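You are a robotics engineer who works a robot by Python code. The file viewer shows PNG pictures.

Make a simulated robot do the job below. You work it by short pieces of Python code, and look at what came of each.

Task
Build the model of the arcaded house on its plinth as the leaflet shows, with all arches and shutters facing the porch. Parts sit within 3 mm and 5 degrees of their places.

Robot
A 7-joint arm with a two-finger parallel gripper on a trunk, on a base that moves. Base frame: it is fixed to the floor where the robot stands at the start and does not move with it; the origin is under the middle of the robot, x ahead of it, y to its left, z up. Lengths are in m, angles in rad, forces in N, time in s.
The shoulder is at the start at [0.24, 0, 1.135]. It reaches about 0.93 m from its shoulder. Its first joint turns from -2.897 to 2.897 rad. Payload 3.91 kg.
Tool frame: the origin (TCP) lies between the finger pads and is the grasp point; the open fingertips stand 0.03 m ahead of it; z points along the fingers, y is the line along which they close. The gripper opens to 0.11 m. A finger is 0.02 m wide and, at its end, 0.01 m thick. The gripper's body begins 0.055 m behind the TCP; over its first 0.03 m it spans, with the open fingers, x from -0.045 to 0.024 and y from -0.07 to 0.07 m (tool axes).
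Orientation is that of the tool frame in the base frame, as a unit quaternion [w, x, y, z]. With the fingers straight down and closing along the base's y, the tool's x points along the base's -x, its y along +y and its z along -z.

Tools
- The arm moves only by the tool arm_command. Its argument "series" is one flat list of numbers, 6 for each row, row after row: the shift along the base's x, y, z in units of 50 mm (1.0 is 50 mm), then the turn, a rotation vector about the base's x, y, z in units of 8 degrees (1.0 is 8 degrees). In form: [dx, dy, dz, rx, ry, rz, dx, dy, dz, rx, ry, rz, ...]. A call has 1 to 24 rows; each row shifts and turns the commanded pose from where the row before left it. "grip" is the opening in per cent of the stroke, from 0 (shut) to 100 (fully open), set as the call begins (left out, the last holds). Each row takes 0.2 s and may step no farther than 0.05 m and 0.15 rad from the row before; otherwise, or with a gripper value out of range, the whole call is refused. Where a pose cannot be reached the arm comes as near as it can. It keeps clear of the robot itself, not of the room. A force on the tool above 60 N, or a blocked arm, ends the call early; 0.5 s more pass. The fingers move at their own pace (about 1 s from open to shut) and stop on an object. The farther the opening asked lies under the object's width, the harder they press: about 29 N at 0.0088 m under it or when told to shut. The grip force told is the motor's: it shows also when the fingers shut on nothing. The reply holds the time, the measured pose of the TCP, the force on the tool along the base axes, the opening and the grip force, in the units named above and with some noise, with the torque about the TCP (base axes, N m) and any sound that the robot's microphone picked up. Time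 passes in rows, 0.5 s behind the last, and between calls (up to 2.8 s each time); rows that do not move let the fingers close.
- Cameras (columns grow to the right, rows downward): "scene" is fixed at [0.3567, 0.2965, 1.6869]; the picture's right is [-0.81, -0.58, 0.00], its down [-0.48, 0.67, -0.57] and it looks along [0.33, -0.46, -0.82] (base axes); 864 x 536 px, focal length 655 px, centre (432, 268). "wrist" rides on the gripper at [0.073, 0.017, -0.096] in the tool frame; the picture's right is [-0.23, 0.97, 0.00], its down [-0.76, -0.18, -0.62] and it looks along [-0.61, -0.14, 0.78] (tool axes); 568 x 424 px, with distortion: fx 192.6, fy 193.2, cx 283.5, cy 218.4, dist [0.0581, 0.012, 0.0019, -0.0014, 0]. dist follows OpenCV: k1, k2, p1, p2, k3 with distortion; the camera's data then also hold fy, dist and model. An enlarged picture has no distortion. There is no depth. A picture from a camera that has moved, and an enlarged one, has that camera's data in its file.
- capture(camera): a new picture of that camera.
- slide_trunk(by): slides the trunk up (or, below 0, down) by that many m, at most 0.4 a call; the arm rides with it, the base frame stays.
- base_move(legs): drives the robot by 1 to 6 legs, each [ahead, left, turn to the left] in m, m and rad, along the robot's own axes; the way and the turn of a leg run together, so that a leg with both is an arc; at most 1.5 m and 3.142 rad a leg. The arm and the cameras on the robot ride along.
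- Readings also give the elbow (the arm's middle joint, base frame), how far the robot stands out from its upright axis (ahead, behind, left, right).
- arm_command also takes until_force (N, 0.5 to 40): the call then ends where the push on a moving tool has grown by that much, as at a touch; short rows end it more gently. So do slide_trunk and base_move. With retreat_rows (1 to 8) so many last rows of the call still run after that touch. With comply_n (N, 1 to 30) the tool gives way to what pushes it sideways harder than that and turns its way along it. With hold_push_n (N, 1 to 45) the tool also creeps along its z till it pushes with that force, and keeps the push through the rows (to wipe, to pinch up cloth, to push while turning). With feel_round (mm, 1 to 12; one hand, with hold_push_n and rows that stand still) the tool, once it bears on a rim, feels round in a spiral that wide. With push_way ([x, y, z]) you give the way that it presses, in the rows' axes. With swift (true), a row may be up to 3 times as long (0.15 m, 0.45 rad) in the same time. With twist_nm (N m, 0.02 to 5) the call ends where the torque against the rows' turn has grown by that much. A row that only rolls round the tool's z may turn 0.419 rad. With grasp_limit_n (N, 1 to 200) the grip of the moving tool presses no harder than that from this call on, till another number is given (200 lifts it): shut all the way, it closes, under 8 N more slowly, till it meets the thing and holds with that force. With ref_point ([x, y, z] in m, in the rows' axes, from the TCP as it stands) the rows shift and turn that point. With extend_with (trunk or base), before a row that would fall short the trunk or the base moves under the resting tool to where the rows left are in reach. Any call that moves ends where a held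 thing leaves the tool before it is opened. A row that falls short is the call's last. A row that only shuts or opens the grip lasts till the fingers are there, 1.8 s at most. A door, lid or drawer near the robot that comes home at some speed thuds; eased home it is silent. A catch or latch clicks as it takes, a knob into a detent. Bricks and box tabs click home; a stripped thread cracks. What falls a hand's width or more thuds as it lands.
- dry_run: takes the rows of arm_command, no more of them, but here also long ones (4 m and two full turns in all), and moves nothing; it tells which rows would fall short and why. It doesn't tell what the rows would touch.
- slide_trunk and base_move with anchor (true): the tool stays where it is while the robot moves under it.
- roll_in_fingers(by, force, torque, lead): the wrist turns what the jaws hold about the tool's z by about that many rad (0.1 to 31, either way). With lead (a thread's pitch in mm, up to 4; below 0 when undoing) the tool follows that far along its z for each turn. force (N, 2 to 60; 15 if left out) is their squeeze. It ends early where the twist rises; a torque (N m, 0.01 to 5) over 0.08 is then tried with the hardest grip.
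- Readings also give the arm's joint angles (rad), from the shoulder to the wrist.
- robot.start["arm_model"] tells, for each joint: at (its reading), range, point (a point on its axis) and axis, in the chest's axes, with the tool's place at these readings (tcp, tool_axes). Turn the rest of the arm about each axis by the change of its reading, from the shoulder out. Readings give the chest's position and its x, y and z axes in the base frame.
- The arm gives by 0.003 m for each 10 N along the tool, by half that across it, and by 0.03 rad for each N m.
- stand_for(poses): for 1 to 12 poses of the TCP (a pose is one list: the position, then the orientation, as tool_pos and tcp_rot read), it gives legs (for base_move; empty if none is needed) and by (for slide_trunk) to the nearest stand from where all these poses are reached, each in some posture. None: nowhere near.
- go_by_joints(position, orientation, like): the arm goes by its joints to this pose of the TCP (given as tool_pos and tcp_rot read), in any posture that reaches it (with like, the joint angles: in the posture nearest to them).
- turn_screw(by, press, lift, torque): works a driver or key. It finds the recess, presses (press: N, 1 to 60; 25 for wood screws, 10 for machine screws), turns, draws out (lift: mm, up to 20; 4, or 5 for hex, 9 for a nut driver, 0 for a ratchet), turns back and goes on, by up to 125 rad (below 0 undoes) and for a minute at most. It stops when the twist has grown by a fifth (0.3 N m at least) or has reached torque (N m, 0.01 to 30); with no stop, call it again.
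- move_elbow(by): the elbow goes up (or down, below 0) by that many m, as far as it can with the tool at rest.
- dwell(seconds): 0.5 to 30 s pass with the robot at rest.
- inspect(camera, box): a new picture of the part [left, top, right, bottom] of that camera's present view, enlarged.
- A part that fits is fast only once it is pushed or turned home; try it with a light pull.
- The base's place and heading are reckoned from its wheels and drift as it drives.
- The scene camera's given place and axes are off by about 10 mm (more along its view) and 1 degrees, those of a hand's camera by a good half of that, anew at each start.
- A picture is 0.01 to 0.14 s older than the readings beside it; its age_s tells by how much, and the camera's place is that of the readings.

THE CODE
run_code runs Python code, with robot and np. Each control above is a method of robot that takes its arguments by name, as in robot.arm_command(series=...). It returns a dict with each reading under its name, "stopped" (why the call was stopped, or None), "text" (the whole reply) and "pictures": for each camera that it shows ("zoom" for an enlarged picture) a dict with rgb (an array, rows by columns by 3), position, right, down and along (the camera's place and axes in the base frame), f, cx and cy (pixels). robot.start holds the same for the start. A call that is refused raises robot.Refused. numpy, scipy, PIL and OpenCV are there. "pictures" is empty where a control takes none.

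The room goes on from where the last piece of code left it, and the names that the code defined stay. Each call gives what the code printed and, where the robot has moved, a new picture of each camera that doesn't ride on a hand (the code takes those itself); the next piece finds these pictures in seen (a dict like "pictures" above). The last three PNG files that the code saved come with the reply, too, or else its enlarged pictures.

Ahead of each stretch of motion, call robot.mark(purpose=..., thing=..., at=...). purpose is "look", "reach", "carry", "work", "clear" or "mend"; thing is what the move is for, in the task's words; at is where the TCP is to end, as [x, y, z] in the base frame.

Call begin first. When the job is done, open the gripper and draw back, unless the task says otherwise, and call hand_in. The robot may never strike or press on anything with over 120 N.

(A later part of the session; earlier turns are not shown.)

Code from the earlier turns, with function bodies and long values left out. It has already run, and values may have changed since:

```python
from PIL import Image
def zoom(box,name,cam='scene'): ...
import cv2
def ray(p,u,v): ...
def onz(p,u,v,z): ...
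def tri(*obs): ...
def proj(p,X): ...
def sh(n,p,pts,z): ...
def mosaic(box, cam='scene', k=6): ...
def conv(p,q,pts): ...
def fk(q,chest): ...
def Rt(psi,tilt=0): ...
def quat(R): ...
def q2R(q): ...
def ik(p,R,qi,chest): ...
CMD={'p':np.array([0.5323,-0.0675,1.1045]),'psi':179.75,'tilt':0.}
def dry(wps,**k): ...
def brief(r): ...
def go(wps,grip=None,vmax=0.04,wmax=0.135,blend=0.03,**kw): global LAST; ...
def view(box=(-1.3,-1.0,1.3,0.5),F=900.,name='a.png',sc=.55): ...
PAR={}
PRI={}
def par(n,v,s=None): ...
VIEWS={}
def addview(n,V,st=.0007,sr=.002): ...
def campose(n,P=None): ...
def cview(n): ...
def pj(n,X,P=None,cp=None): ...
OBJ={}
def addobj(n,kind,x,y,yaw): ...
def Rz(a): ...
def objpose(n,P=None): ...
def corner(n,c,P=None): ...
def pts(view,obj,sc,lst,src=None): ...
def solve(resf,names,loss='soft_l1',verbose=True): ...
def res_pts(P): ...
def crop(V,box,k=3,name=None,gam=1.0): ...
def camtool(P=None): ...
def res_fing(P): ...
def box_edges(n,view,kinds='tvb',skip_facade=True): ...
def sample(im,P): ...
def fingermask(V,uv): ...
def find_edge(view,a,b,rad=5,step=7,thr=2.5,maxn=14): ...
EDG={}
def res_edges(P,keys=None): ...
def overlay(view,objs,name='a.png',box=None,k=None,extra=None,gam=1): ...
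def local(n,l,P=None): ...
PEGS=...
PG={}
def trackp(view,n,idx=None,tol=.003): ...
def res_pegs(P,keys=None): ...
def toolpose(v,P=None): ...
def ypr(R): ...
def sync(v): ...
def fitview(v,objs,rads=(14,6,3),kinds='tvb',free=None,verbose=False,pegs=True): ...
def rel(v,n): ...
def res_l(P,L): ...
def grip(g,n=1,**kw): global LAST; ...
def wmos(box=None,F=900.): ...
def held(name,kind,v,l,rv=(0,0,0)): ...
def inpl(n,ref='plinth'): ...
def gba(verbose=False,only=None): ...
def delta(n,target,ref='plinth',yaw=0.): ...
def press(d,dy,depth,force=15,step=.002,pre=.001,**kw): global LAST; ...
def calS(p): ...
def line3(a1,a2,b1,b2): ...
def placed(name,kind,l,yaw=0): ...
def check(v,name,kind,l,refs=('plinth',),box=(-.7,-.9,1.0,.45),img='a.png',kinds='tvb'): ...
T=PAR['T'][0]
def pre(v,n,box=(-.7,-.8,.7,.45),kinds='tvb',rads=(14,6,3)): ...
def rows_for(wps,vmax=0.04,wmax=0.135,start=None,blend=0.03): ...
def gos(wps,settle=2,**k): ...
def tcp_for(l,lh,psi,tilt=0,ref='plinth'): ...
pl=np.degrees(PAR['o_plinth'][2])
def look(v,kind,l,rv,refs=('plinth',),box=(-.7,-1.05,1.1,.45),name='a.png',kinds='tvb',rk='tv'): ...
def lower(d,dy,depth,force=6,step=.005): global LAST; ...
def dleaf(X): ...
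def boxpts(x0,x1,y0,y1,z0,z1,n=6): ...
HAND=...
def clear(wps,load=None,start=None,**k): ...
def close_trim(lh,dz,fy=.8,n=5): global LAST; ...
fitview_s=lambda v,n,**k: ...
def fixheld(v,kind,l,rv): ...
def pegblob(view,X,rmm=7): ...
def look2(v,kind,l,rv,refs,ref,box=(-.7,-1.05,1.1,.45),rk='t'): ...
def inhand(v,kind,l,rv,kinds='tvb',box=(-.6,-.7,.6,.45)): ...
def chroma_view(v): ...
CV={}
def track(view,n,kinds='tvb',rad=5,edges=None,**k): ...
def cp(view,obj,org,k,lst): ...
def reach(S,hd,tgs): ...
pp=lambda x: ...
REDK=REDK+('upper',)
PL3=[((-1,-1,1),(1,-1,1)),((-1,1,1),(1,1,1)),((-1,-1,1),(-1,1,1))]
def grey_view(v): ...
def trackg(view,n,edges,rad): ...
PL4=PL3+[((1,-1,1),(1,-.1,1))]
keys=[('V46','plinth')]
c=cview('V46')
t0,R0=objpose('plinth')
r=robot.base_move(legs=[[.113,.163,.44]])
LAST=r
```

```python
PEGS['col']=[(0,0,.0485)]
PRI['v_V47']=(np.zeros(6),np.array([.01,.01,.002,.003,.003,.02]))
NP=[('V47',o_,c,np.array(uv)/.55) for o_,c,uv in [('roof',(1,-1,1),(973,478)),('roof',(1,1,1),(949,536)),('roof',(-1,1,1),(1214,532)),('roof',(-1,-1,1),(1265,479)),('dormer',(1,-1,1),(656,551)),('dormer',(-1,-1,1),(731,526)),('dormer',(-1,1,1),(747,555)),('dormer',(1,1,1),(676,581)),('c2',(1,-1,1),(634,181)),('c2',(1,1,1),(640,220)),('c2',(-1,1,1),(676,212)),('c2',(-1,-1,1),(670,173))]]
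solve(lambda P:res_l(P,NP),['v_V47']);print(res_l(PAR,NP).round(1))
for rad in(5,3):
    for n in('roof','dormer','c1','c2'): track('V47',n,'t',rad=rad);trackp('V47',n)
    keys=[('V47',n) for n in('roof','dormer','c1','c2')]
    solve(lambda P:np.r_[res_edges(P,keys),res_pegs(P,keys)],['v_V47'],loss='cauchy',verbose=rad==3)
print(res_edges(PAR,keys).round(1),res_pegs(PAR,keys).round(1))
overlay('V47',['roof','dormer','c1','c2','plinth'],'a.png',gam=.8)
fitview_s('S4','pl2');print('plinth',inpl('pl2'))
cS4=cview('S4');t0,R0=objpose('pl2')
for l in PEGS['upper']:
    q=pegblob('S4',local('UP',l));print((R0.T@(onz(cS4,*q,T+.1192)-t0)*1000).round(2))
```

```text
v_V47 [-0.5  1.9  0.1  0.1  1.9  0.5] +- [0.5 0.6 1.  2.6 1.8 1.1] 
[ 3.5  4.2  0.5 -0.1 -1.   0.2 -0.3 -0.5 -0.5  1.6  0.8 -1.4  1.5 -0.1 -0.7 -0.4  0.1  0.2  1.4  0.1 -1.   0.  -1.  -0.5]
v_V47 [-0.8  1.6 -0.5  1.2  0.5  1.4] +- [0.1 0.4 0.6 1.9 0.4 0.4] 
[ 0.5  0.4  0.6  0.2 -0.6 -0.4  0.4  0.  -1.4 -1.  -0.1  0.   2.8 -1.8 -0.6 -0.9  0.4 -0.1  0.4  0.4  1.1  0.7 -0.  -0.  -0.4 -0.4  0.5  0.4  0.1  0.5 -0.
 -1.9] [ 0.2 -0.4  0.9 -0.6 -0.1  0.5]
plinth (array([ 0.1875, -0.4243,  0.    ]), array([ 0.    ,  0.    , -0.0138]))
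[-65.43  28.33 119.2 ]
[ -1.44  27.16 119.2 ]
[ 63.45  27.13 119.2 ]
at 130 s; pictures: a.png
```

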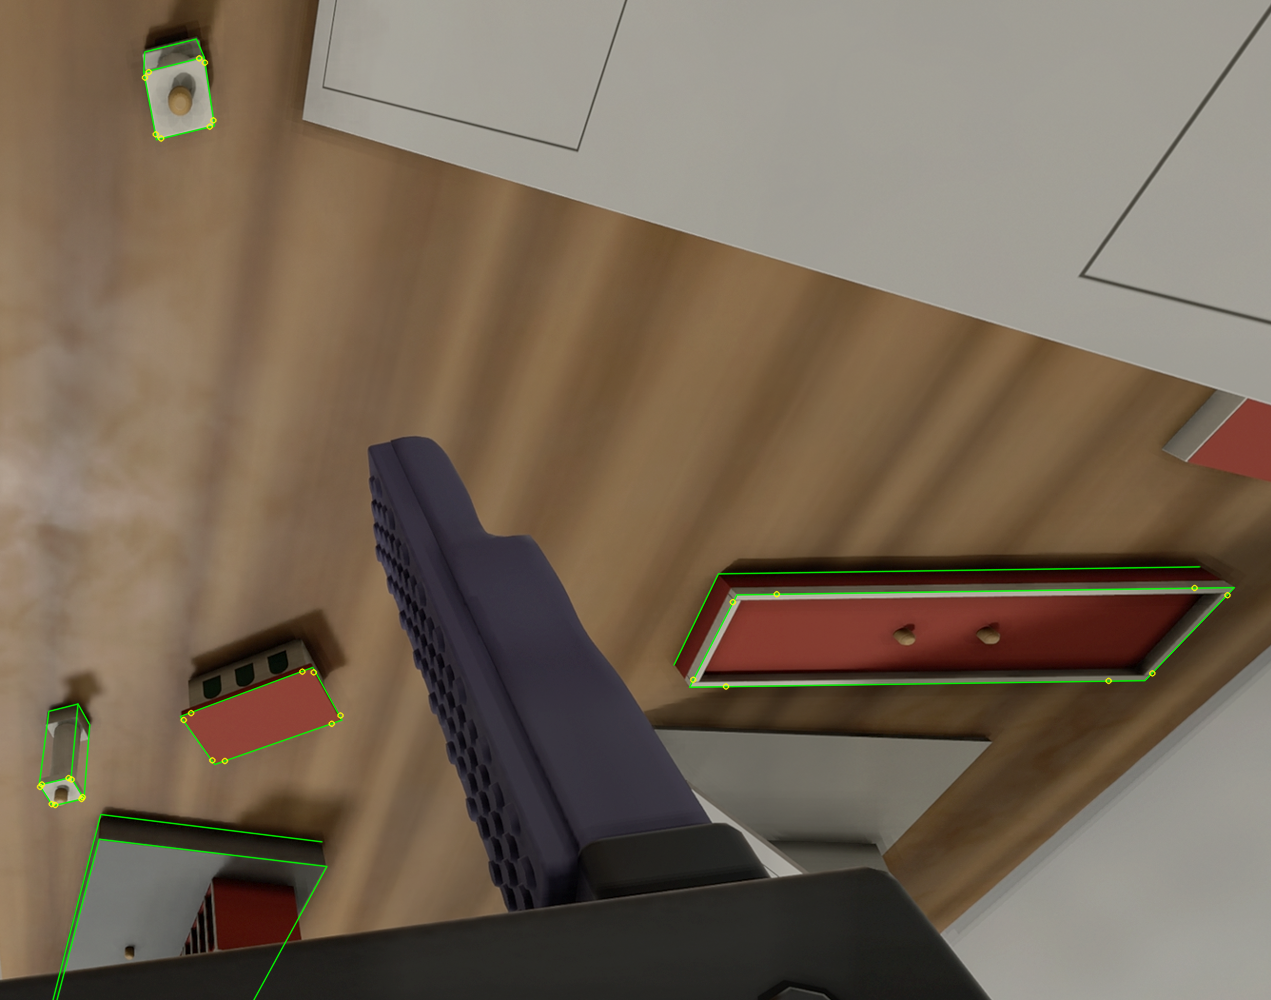

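```python
sync('V47')
def clear(wps,load=None,start=None,**k):
    rows,Q=rows_for(wps,start=start,**k);res=[];chest=np.array(LAST['chest position']);hd=LAST['robot x, y, heading'][2];S=chest+[.1*np.cos(hd),.1*np.sin(hd),0]
    for q in Q:
        R=Rt(q[3],q[4]);w=q[:3]-R[:,2]*.205
        dv=w-S;D=np.linalg.norm(dv);left=np.cross([0,0,1],dv);left/=np.linalg.norm(left);hh=np.sqrt(max(.37**2-D*D/4,0))
        el=S+dv/2+left*hh*.95+np.array([0,0,.25*hh])
        fa=dleaf(el+np.linspace(0,1,15)[:,None]*(w-el)).min()-.05;wr=dleaf(q[:3]-R[:,2]*np.linspace(.11,.22,6)[:,None]).min()-.048
        res.append([dleaf(q[:3]+HAND@R.T).min(),wr,fa,dleaf(q[:3]+load@R.T).min() if load is not None else 1,D])
    res=np.array(res);print('rows',len(rows),'min clear hand,wrist,forearm,load',res[:,:4].min(0).round(3),'at',res[:,:4].argmin(0),'reach',res[:,4].min().round(3),res[:,4].max().round(3))
o=PAR['o_roof'];yr=np.degrees(o[2])+180
W=[([.74,.02,.955],420),([.89,-.02,.90],360),([o[0],o[1]+.006,.868],yr),([o[0],o[1]+.003,.845],yr)]
clear(W+[([o[0],o[1],.812],yr)]);dry(W+[([o[0],o[1],.812],yr)])
X=tcp_for([-.001,.0273,.116],[0,0,.025],pl)
W2=[([o[0],o[1]+.008,.86],yr),([.87,-.01,.93],yr-5),([.70,-.03,.975],320),([.64,-.19,.98],260),(X+[0,0,.045],pl),(X+[0,0,.02],pl)]
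clear(W2,boxpts(-.102,.102,-.026,.026,.010,.025),start=dict(p=np.array([o[0],o[1],.812]),psi=yr,tilt=0),blend=.04)
```

```text
sync [-1.7153  0.0442 -0.2819] 0.04 lean [-0.06  0.06 -0.  ]
rows 18 min clear hand,wrist,forearm,load [0.015 0.026 0.025 1.   ] at [17 18 18  0] reach 0.335 0.636
every row is in reach
rows 21 min clear hand,wrist,forearm,load [0.016 0.026 0.025 0.041] at [0 0 0 0] reach 0.348 0.636
at 130 s; pictures: scene
```

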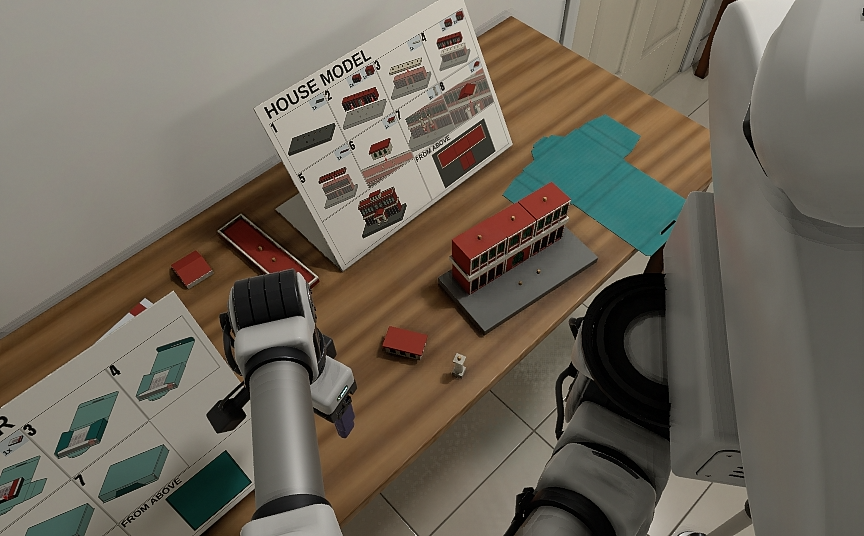

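```python
r=gos(W,settle=2,blend=.04,vmax=.03,grip=66)
lh,rvh=pre('V48','roof',box=(-.9,-1.05,1.3,.45),kinds='t')
print(toolpose('V48')[0]-CMD['p'],r['elbow'])
z=zoom([140,100,380,320],'b.png')
```

```text
t 133.7 stop None pos [0.9689, -0.0514, 0.8428] rot [0.001, 0.998, -0.065, 0.002] F [0.5, -1.0, -0.9] Tq [0.0, -0.01, -0.01] w 0.0725 0.1 q [-0.065, 1.548, 1.768, 1.239, 1.529, 1.374, -0.606] chest z 1.1311
    ['mean force: [0.13, -0.21, -0.34]', "joints allow a turn about the tool's z of: [3.491, -2.443]"]
   cmd [ 0.9711 -0.0521  0.845 ] 352.57 0.0
cam in cmd frame [ 0.0705  0.018  -0.0945] [-0.2255 -0.7648 -0.6036  0.9743 -0.1771 -0.1394 -0.0003 -0.6195  0.785 ]
cam in read frame [ 0.0732  0.0185 -0.0964]
V48 edges [3] pegs [2] med 0.12 max 0.2 v [-0.7046  1.0961 -0.3194  0.5065 -0.1384  0.2189]
in hand [ 3.54  3.08 55.21] [  0.31  -0.06 179.9 ]
[-0.0033  0.0006 -0.0025] [0.6827, 0.1547, 1.116]
at 134 s; pictures: scene, a.png, b.png
```

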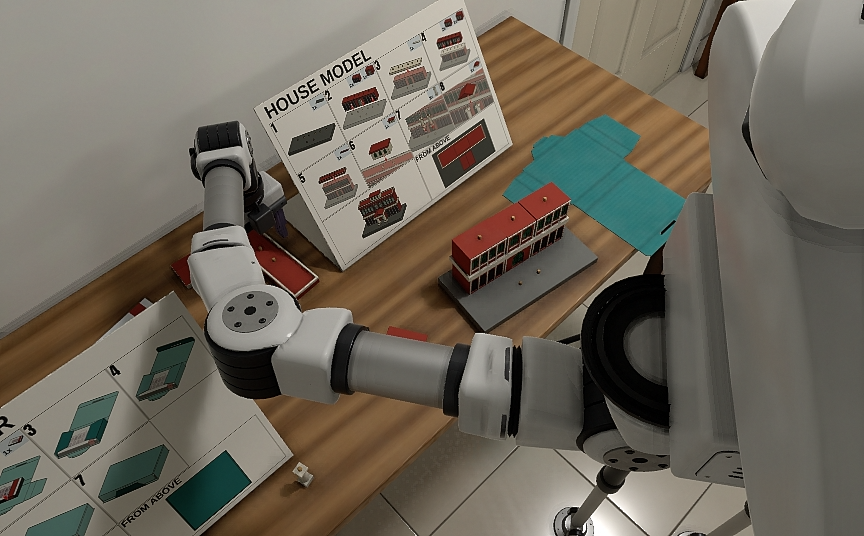

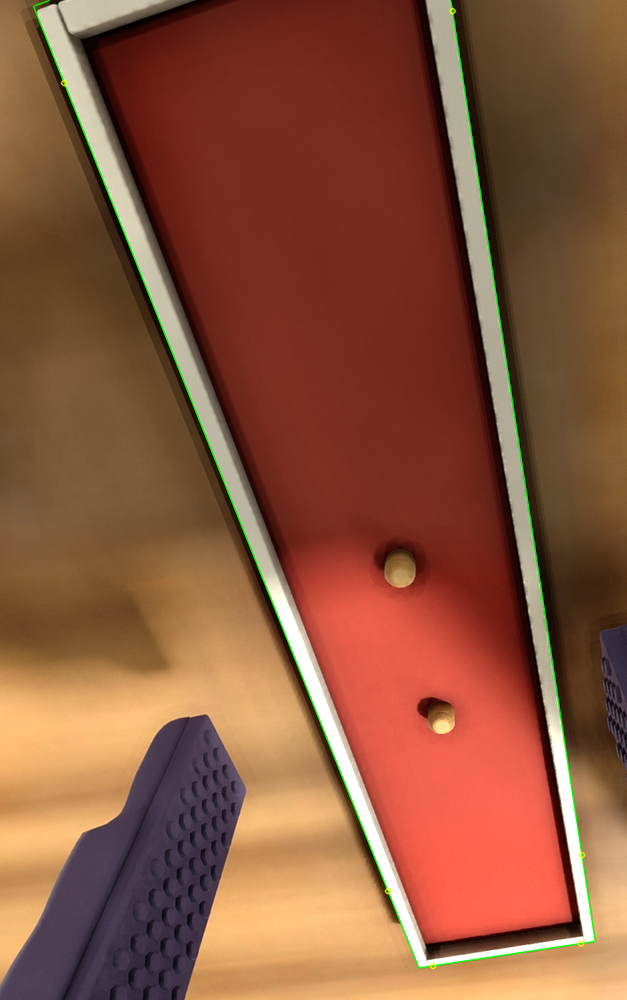

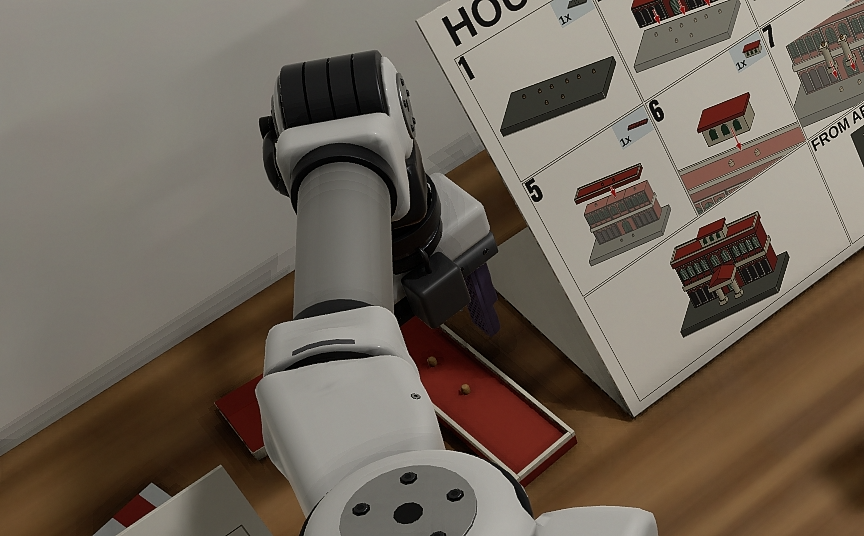

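```python
d=Rt(CMD['psi'])@np.array([lh[0]*.8,lh[1]*.8,0])
r=lower(d,0,lh[2]-.0252,force=4)
lh,rvh=pre('V49','roof',box=(-.9,-1.05,.9,.45),kinds='t')
```

```text
t 135.7 stop None pos [0.9737, -0.0551, 0.8149] rot [0.0, 0.998, -0.065, 0.003] F [0.3, 0.5, 0.0] Tq [0.0, -0.03, -0.01] w 0.0725 0.1 q [-0.038, 1.508, 1.791, 1.187, 1.548, 1.339, -0.588] chest z 1.1311
    ["joints allow a turn about the tool's z of: [3.491, -2.443]"]
cam in cmd frame [ 0.0739  0.017  -0.0971] [-0.2274 -0.7652 -0.6023  0.9738 -0.1788 -0.1403 -0.0003 -0.6184  0.7858]
cam in read frame [ 0.0744  0.0167 -0.0968]
V49 edges [3] pegs [2] med 0.31 max 0.8 v [-2.091   1.5023 -0.6106  0.6352  0.0429  2.2873]
in hand [-1.32  1.78 27.42] [  0.4   -0.08 179.89]
at 136 s; pictures: scene, a.png
```

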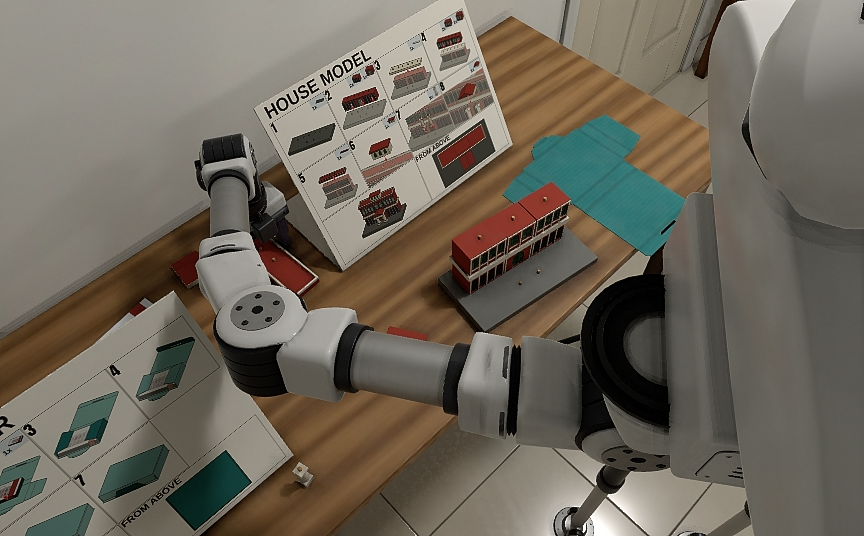

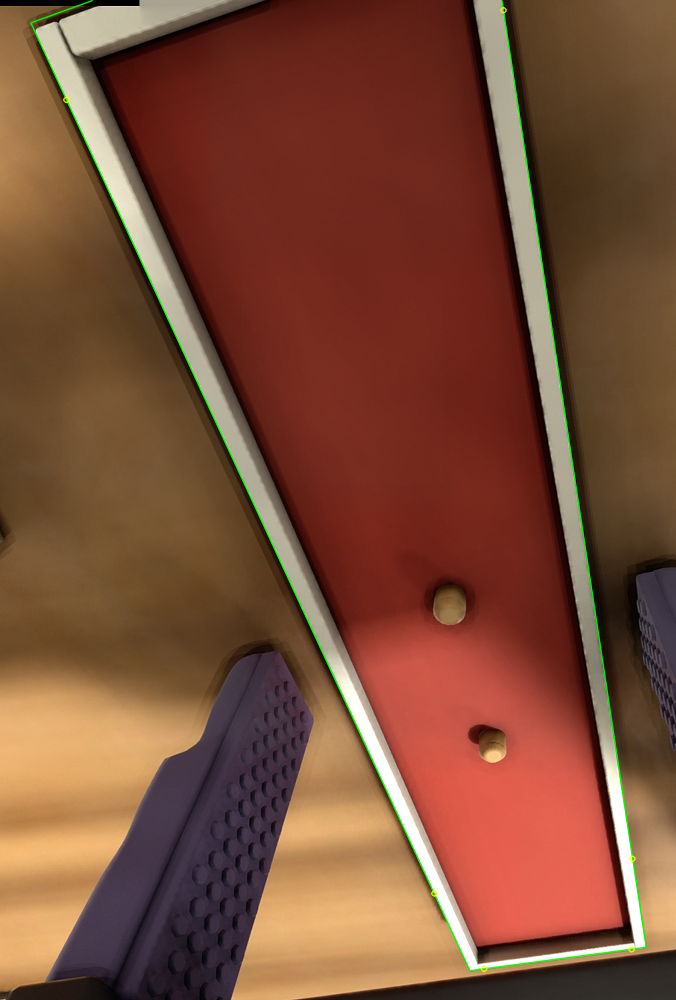

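```python
r=close_trim(lh,.0017,fy=.6);assert .047<r['gripper_width']<.054 and r['finger_force']>20
lhR,rvR=inhand('V50','roof',[lh[0],0,.0255],rvh,kinds='t',box=(-.9,-1.05,.9,.45))
overlay('V50',['hV50'],'b.png',extra=local('hV50',PEGS['roof']))
X=tcp_for([-.0008,.0273,.116],lhR,pl);p0=CMD['p'].copy()
robot.mark(purpose='carry',thing='roof',at=X.tolist())
W2=[(p0+[0,.008,.048],yr),([.87,-.01,.93],yr-5),([.70,-.03,.975],320),([.64,-.19,.98],260),(X+[0,0,.045],pl),(X+[0,0,.02],pl)]
r=gos(W2,blend=.04,vmax=.038,settle=3)
def look3(v,kind,l,rv,box=(-.9,-1.05,1.1,.45),edges=None):
    addview(v,view(box,name=None),.003,.002);keys=[(v,'plinth')]
    for rad in(14,6,4):
        trackg(v,'plinth',edges or [((-1,-1,1),(1,-1,1)),((-1,-1,1),(-1,-.2,1))],rad);trackp(v,'plinth',idx=[6,7],tol=.006)
        solve(lambda P:np.r_[res_edges(P,keys),res_pegs(P,keys)],['v_'+v],loss='cauchy',verbose=False)
    print(res_edges(PAR,keys).round(1),res_pegs(PAR,keys).round(1),PAR['v_'+v]*1000)
    h=fixheld(v,kind,l,rv);b=inpl(h);print('in plinth',b[0].round(2),b[1].round(2),'tool',toolpose(v)[0]-CMD['p'])
    overlay(v,['plinth',h],'a.png',extra=np.vstack([local('plinth',PEGS['plinth'][6:])]+([local(h,PEGS[kind])] if kind in PEGS else [])),gam=.8)
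    return h
h=look3('V51','roof',lhR,rvR)
```

```text
t 137.0 stop None pos [0.9746, -0.0547, 0.8122] rot [0.001, 0.998, -0.065, 0.003] F [0.3, -0.5, 2.1] Tq [-0.04, -0.11, 0.08] w 0.0516 29.1 q [-0.038, 1.504, 1.792, 1.187, 1.552, 1.335, -0.59] chest z 1.1312
    ['mean force: [0.26, -0.1, 1.66]', "joints allow a turn about the tool's z of: [3.491, -2.443]"]
cam in cmd frame [ 0.0732  0.0162 -0.0969] [-0.2246 -0.7653 -0.6033  0.9744 -0.1755 -0.1401  0.0013 -0.6193  0.7851]
cam in read frame [ 0.0729  0.0177 -0.0975]
V50 edges [3] pegs [2] med 0.25 max 0.8 v [0. 0. 0. 0. 0. 0.]
held [-0.55  0.12 25.33] [  0.5   -0.05 179.96]
t 142.1 stop None pos [0.6319, -0.278, 0.9491] rot [-0.003, -0.575, 0.818, -0.001] F [-0.9, 0.0, -1.6] Tq [0.01, -0.02, 0.0] w 0.0516 29.0 q [0.169, 1.709, 1.588, 2.142, 1.463, 1.477, 0.047] chest z 1.1341
    ['mean force: [0.18, -0.5, -0.76]', "joints allow a turn about the tool's z of: [2.967, -3.142]"]
   cmd [ 0.6295 -0.2768  0.9487] 250.21 0.0
cam in cmd frame [ 0.0732  0.0141 -0.0968] [-0.2254 -0.7649 -0.6034  0.9743 -0.1776 -0.139  -0.0008 -0.6192  0.7852]
cam in read frame [ 0.0734  0.0169 -0.0959]
[-1.3  0.6  0.4 -0. ] [ 0.1 -0.6 -0.1  0.3] [ 0.1106  0.685   1.2626  0.9653 -0.222   2.1604]
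in plinth [ -1.33  29.91 137.49] [  -0.27   -0.12 -179.83] tool [ 0.0027 -0.0003  0.0015]
at 142 s; pictures: scene, b.png, a.png
```

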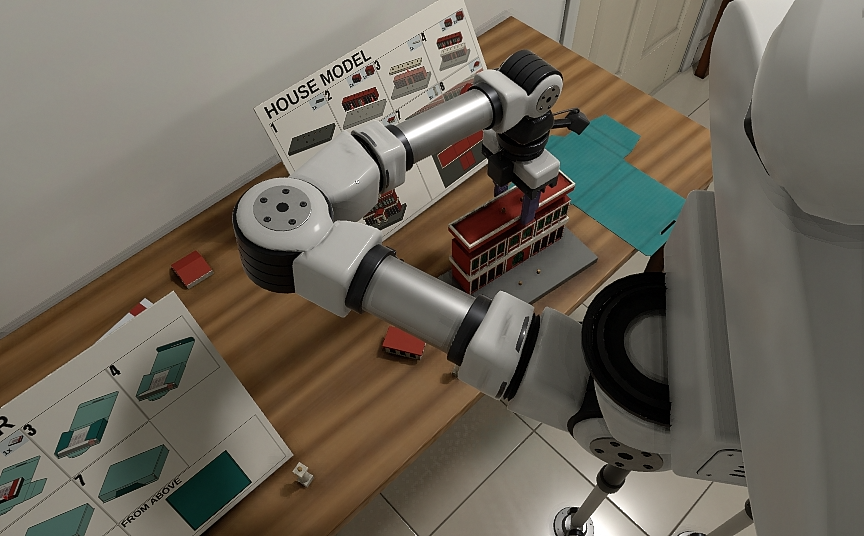

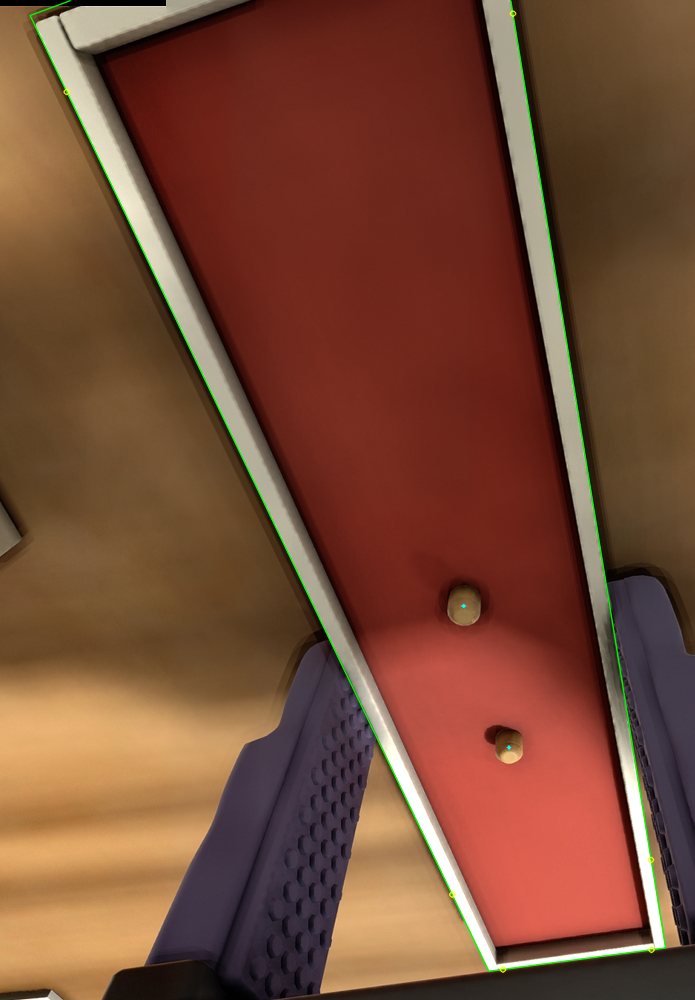

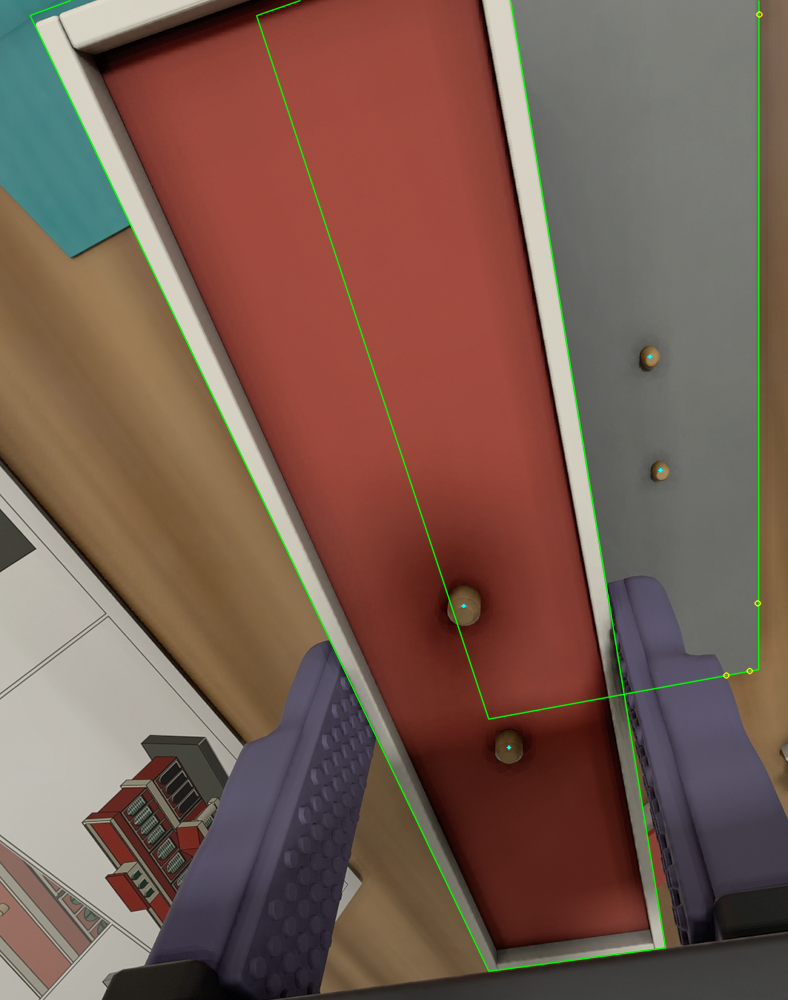

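```python
def delta(n,target,ref='plinth',yaw=0.,mod=180):
    t,R=objpose(n);t0,R0=objpose(ref);d=t0+R0@np.array(target)-t;M=R0.T@R
    dy=yaw-np.degrees(np.arctan2(M[1,0],M[0,0]));dy=(dy+mod/2)%mod-mod/2;return d,dy
d,dy=delta('hV51',[-.001,.0273,.1265],yaw=-.25)
r=gos([(CMD['p']+d,CMD['psi']+dy*.8)],vmax=.006,settle=1)
h=look3('V52','roof',lhR,rvR)
def scene_check(v,h,kind,box=[425,150,610,340],kinds='t',edges=None,name='b.png'):
    addview(v,mosaic(box));n='s'+v;OBJ[n]=dict(kind=kind,mode='free');par('o_'+n,PAR['o_'+h].copy(),[.003,.003,.0004,.02,.002,.002])
    for rd in(10,5,3):
        track(v,n,kinds,rad=rd,edges=edges);trackp(v,n);solve(lambda P:np.r_[res_edges(P,[(v,n)]),res_pegs(P,[(v,n)])],['o_'+n],loss='cauchy',verbose=False)
    b=inpl(n,'pl2');print('scene: in plinth',b[0].round(2),b[1].round(2),res_edges(PAR,[(v,n)]).round(1),len(PG[v,n]));overlay(v,[n],name);return n
scene_check('S5',h,'roof')
```

```text
t 143.2 stop None pos [0.629, -0.2761, 0.9359] rot [-0.002, -0.571, 0.821, 0.0] F [-0.9, -0.3, -0.8] Tq [-0.01, 0.02, 0.01] w 0.0516 29.1 q [0.169, 1.695, 1.62, 2.154, 1.492, 1.459, 0.045] chest z 1.1341
    ["joints allow a turn about the tool's z of: [2.967, -3.142]"]
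   cmd [ 0.627  -0.2762  0.9377] 249.88 0.0
cam in cmd frame [ 0.0714  0.0148 -0.0934] [-0.2287 -0.7645 -0.6026  0.9734 -0.1797 -0.1417  0.0001 -0.619   0.7854]
cam in read frame [ 0.0726  0.0166 -0.0949]
[-1.5  0.7  0.2  0.2] [ 0.2 -0.9 -0.2  0.4] [-0.2748  0.4072  1.7642  1.1206 -0.2278  2.4041]
in plinth [ -2.28  26.66 123.58] [  0.24   0.05 179.65] tool [ 0.0025  0.0011 -0.0014]
scene: in plinth [ -3.09  26.54 123.63] [  0.19   0.06 179.6 ] [ 0.7 -0.9  0.3 -0.3 -0.8  0.  -0.5  0.4] 1
at 143 s; pictures: scene, a.png, b.png
```

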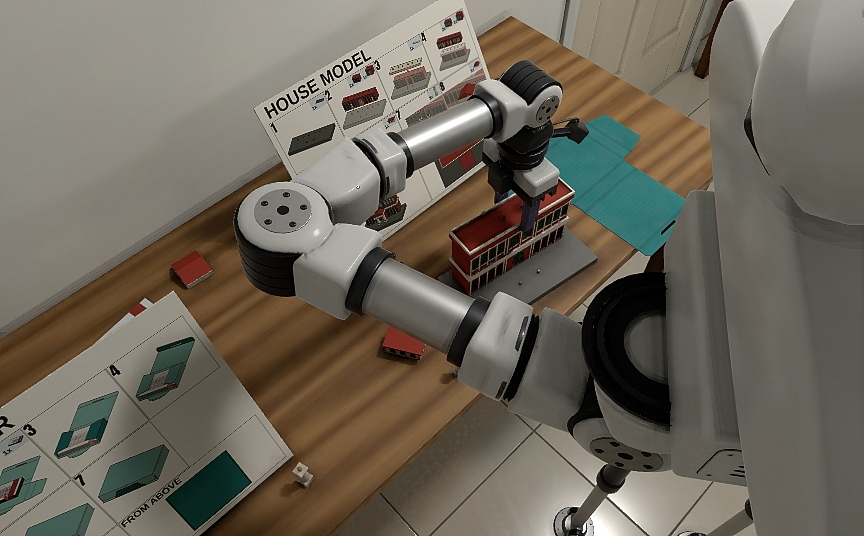

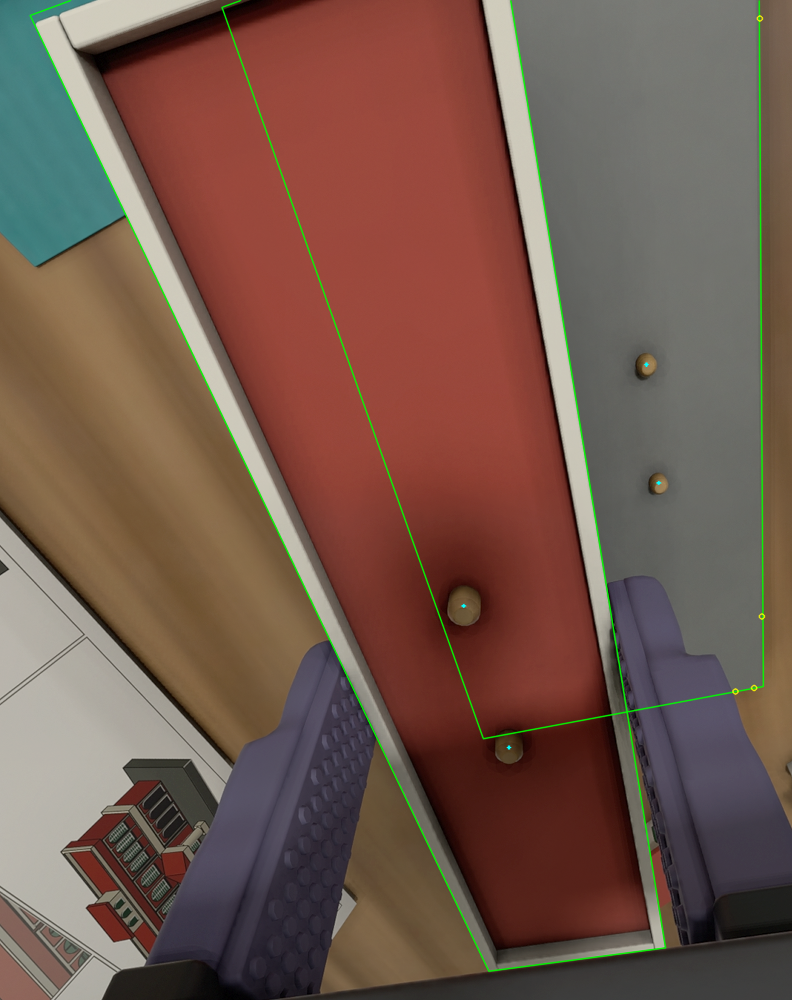

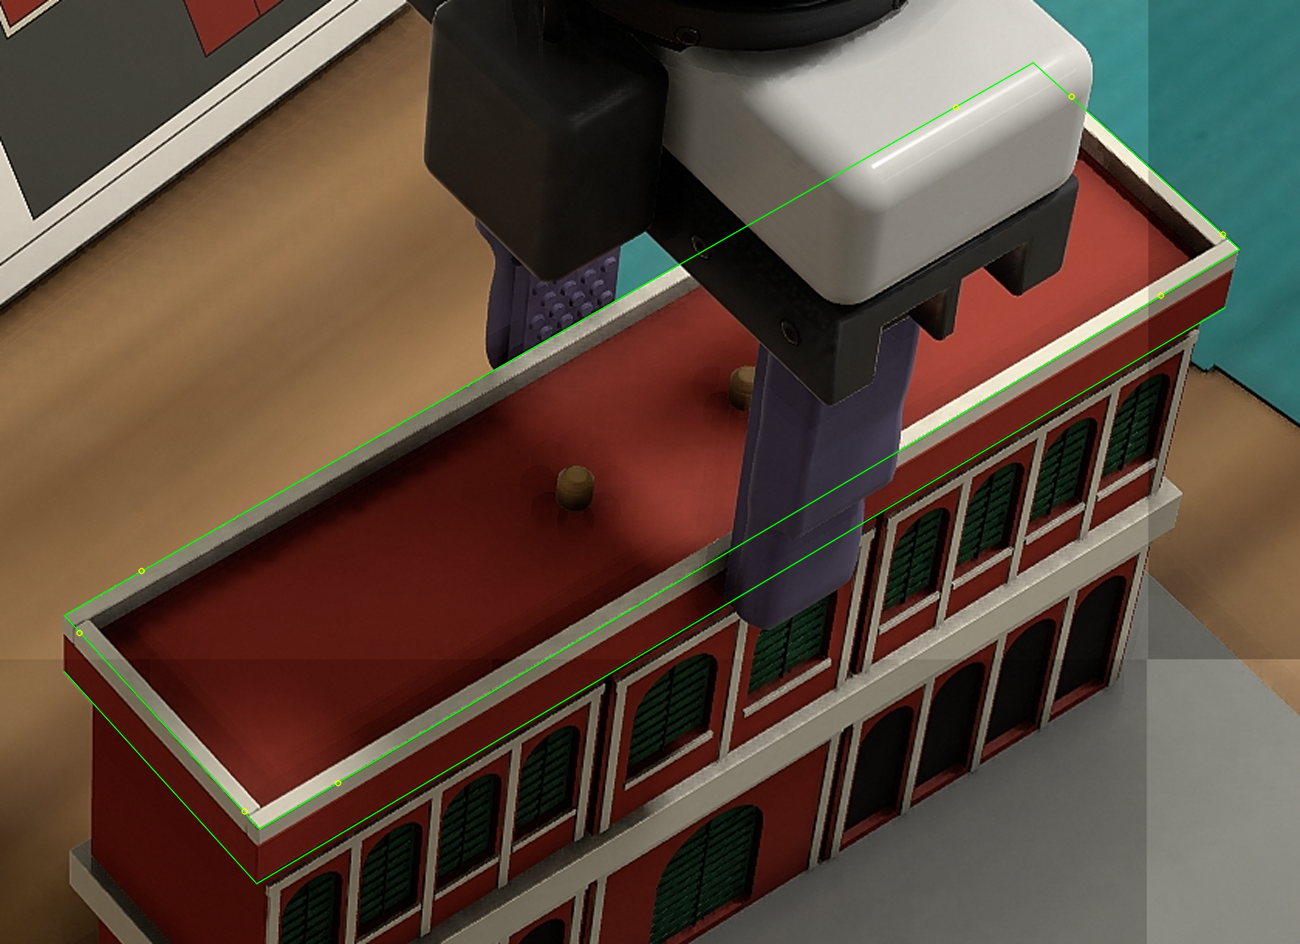

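```python
t0,R0=objpose('plinth');d=R0@np.array([.0015,.0008,0])
robot.mark(purpose='work',thing='roof',at=(CMD['p']+d-[0,0,.0076]).tolist())
r=press(d,0.05,.0076+.0035,force=14,pre=-.0004)
h=look3('V53','roof',lhR,rvR)
scene_check('S6',h,'roof')
```

```text
t 145.4 stop None pos [0.6278, -0.2783, 0.9294] rot [-0.002, -0.571, 0.821, -0.001] F [1.1, 1.7, 9.8] Tq [0.05, 0.01, -0.02] w 0.0516 28.8 q [0.176, 1.686, 1.634, 2.15, 1.506, 1.45, 0.042] chest z 1.1342
    ['mean force: [0.64, 1.11, 10.47]', "joints allow a turn about the tool's z of: [2.967, -3.142]"]
   cmd [ 0.6272 -0.2779  0.9266]
cam in cmd frame [ 0.072   0.0152 -0.0991] [-0.2292 -0.7646 -0.6023  0.9733 -0.1788 -0.1434  0.002  -0.6192  0.7853]
cam in read frame [ 0.0723  0.0156 -0.096 ]
[-1.7  0.6  0.5 -0.1] [ 0.1 -0.9 -0.2  0.5] [-0.6859  0.8422  0.9274  1.0844 -0.1634  2.4933]
in plinth [ -0.44  26.74 117.35] [  0.22  -0.12 179.68] tool [0.0017 0.001  0.0034]
scene: in plinth [ -1.65  26.25 117.41] [  0.17  -0.08 179.69] [ 0.8 -1.   0.1  0.  -0.3 -0.4 -0.4  0.4] 1
at 145 s; pictures: scene, a.png, b.png
```

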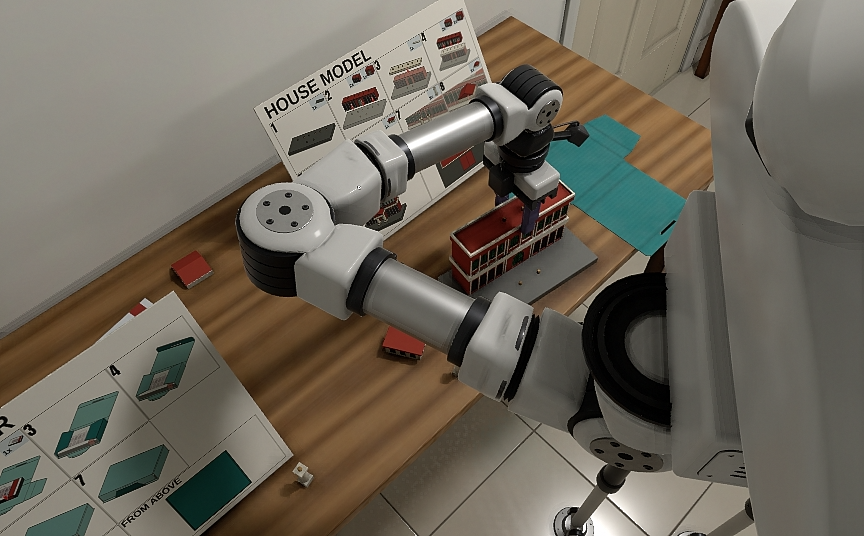

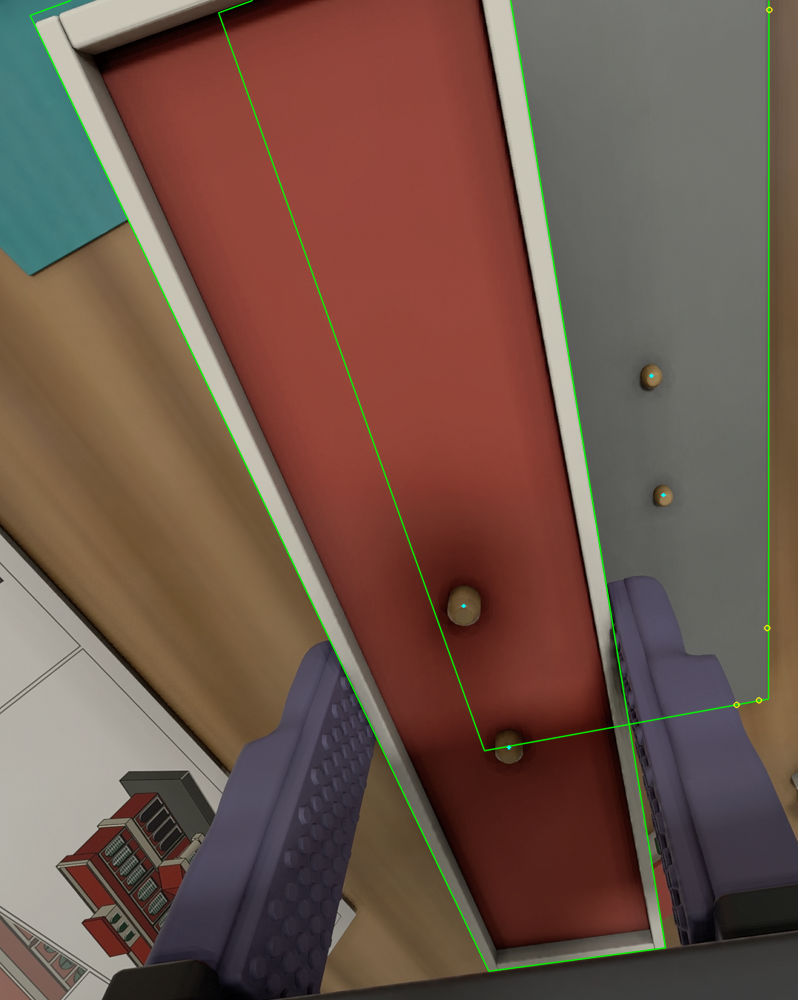

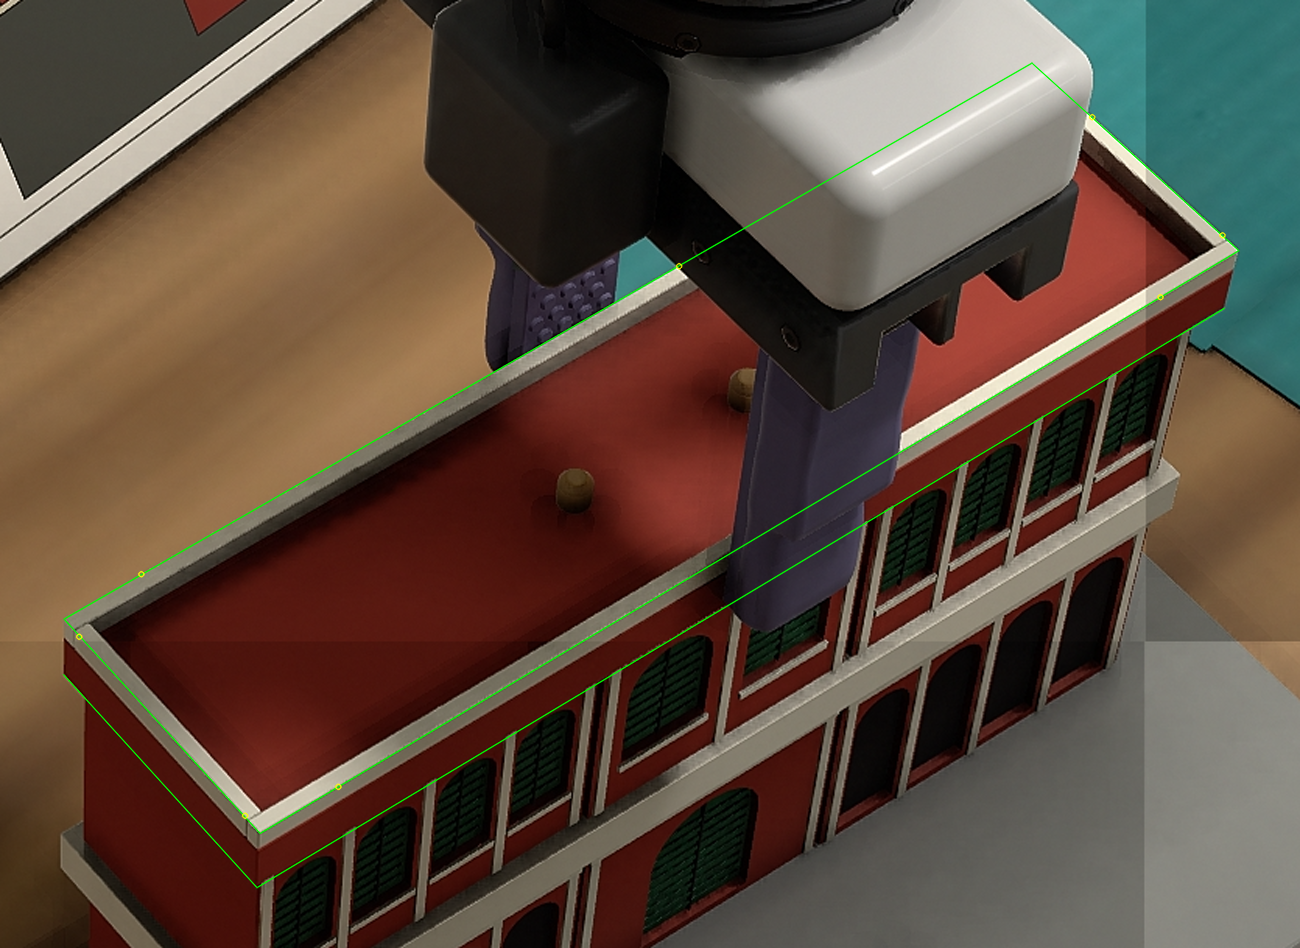

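```python
robot.mark(purpose='clear',thing='roof',at=(CMD['p']+[0,0,.04]).tolist())
r=grip(60)
CMD['p']+=[.0012,.0005,.0]
o=PAR['o_dormer'];yd=np.degrees(o[2]);p0=CMD['p'].copy()
W=[(p0+[0,0,.05],CMD['psi']),([.66,-.12,.965],220),([o[0],o[1],.89],yd),([o[0],o[1],.85],yd)]
clear(W);
robot.mark(purpose='reach',thing='dormer',at=[o[0],o[1],T+.033])
r=gos(W,settle=2,blend=.03,vmax=.035)
lh,rvh=pre('V54','dormer',kinds='t')
print(toolpose('V54')[0]-CMD['p'])
placed('RF','roof',[-.0007,.027,.116],yaw=-.3)
PRI['o_RF']=(PRI['o_RF'][0],np.array([.003,.003,.0003,.03,.001,.001]))
addview('S7',mosaic([425,150,610,340]));fitview_s('S7','RF');print('roof',inpl('RF','pl2'));overlay('S7',['RF'],'b.png');
```

```text
t 146.6 stop None pos [0.6277, -0.2783, 0.9295] rot [-0.003, -0.571, 0.821, -0.001] F [-0.3, 0.0, 0.2] Tq [0.01, 0.01, -0.01] w 0.066 0.1 q [0.175, 1.688, 1.634, 2.152, 1.504, 1.45, 0.04] chest z 1.1341
    ['mean force: [0.23, 0.05, 0.13]', "joints allow a turn about the tool's z of: [2.967, -3.142]"]
rows 10 min clear hand,wrist,forearm,load [0.147 0.192 0.174 1.   ] at [10 10 10  0] reach 0.331 0.403
t 149.5 stop None pos [0.6772, -0.0496, 0.848] rot [-0.002, -0.167, 0.986, 0.001] F [-0.7, 0.1, -0.5] Tq [-0.02, -0.02, 0.03] w 0.066 0.1 q [-0.534, 1.546, 1.815, 2.349, 1.756, 1.415, 1.414] chest z 1.1325
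    ['mean force: [0.5, -0.19, -0.26]', "joints allow a turn about the tool's z of: [1.571, -4.538]"]
   cmd [ 0.6751 -0.0487  0.85  ] 199.35 0.0
cam in cmd frame [ 0.0702  0.0148 -0.0958] [-0.2327 -0.7635 -0.6024  0.9725 -0.1843 -0.1421 -0.0024 -0.619   0.7854]
cam in read frame [ 0.0723  0.0165 -0.0975]
V54 edges [4] pegs [0] med 0.38 max 2.1 v [-1.3933  1.3625 -1.5019 -0.4242  1.8834  2.3894]
in hand [ 1.3   0.47 60.13] [0.21 0.31 0.2 ]
[ 0.0018 -0.0001 -0.0026]
roof (array([ -0.7132,  27.0002, 116.0952]), array([-0.0044, -0.0216, -0.4319]))
at 150 s; pictures: scene, a.png, b.png
```

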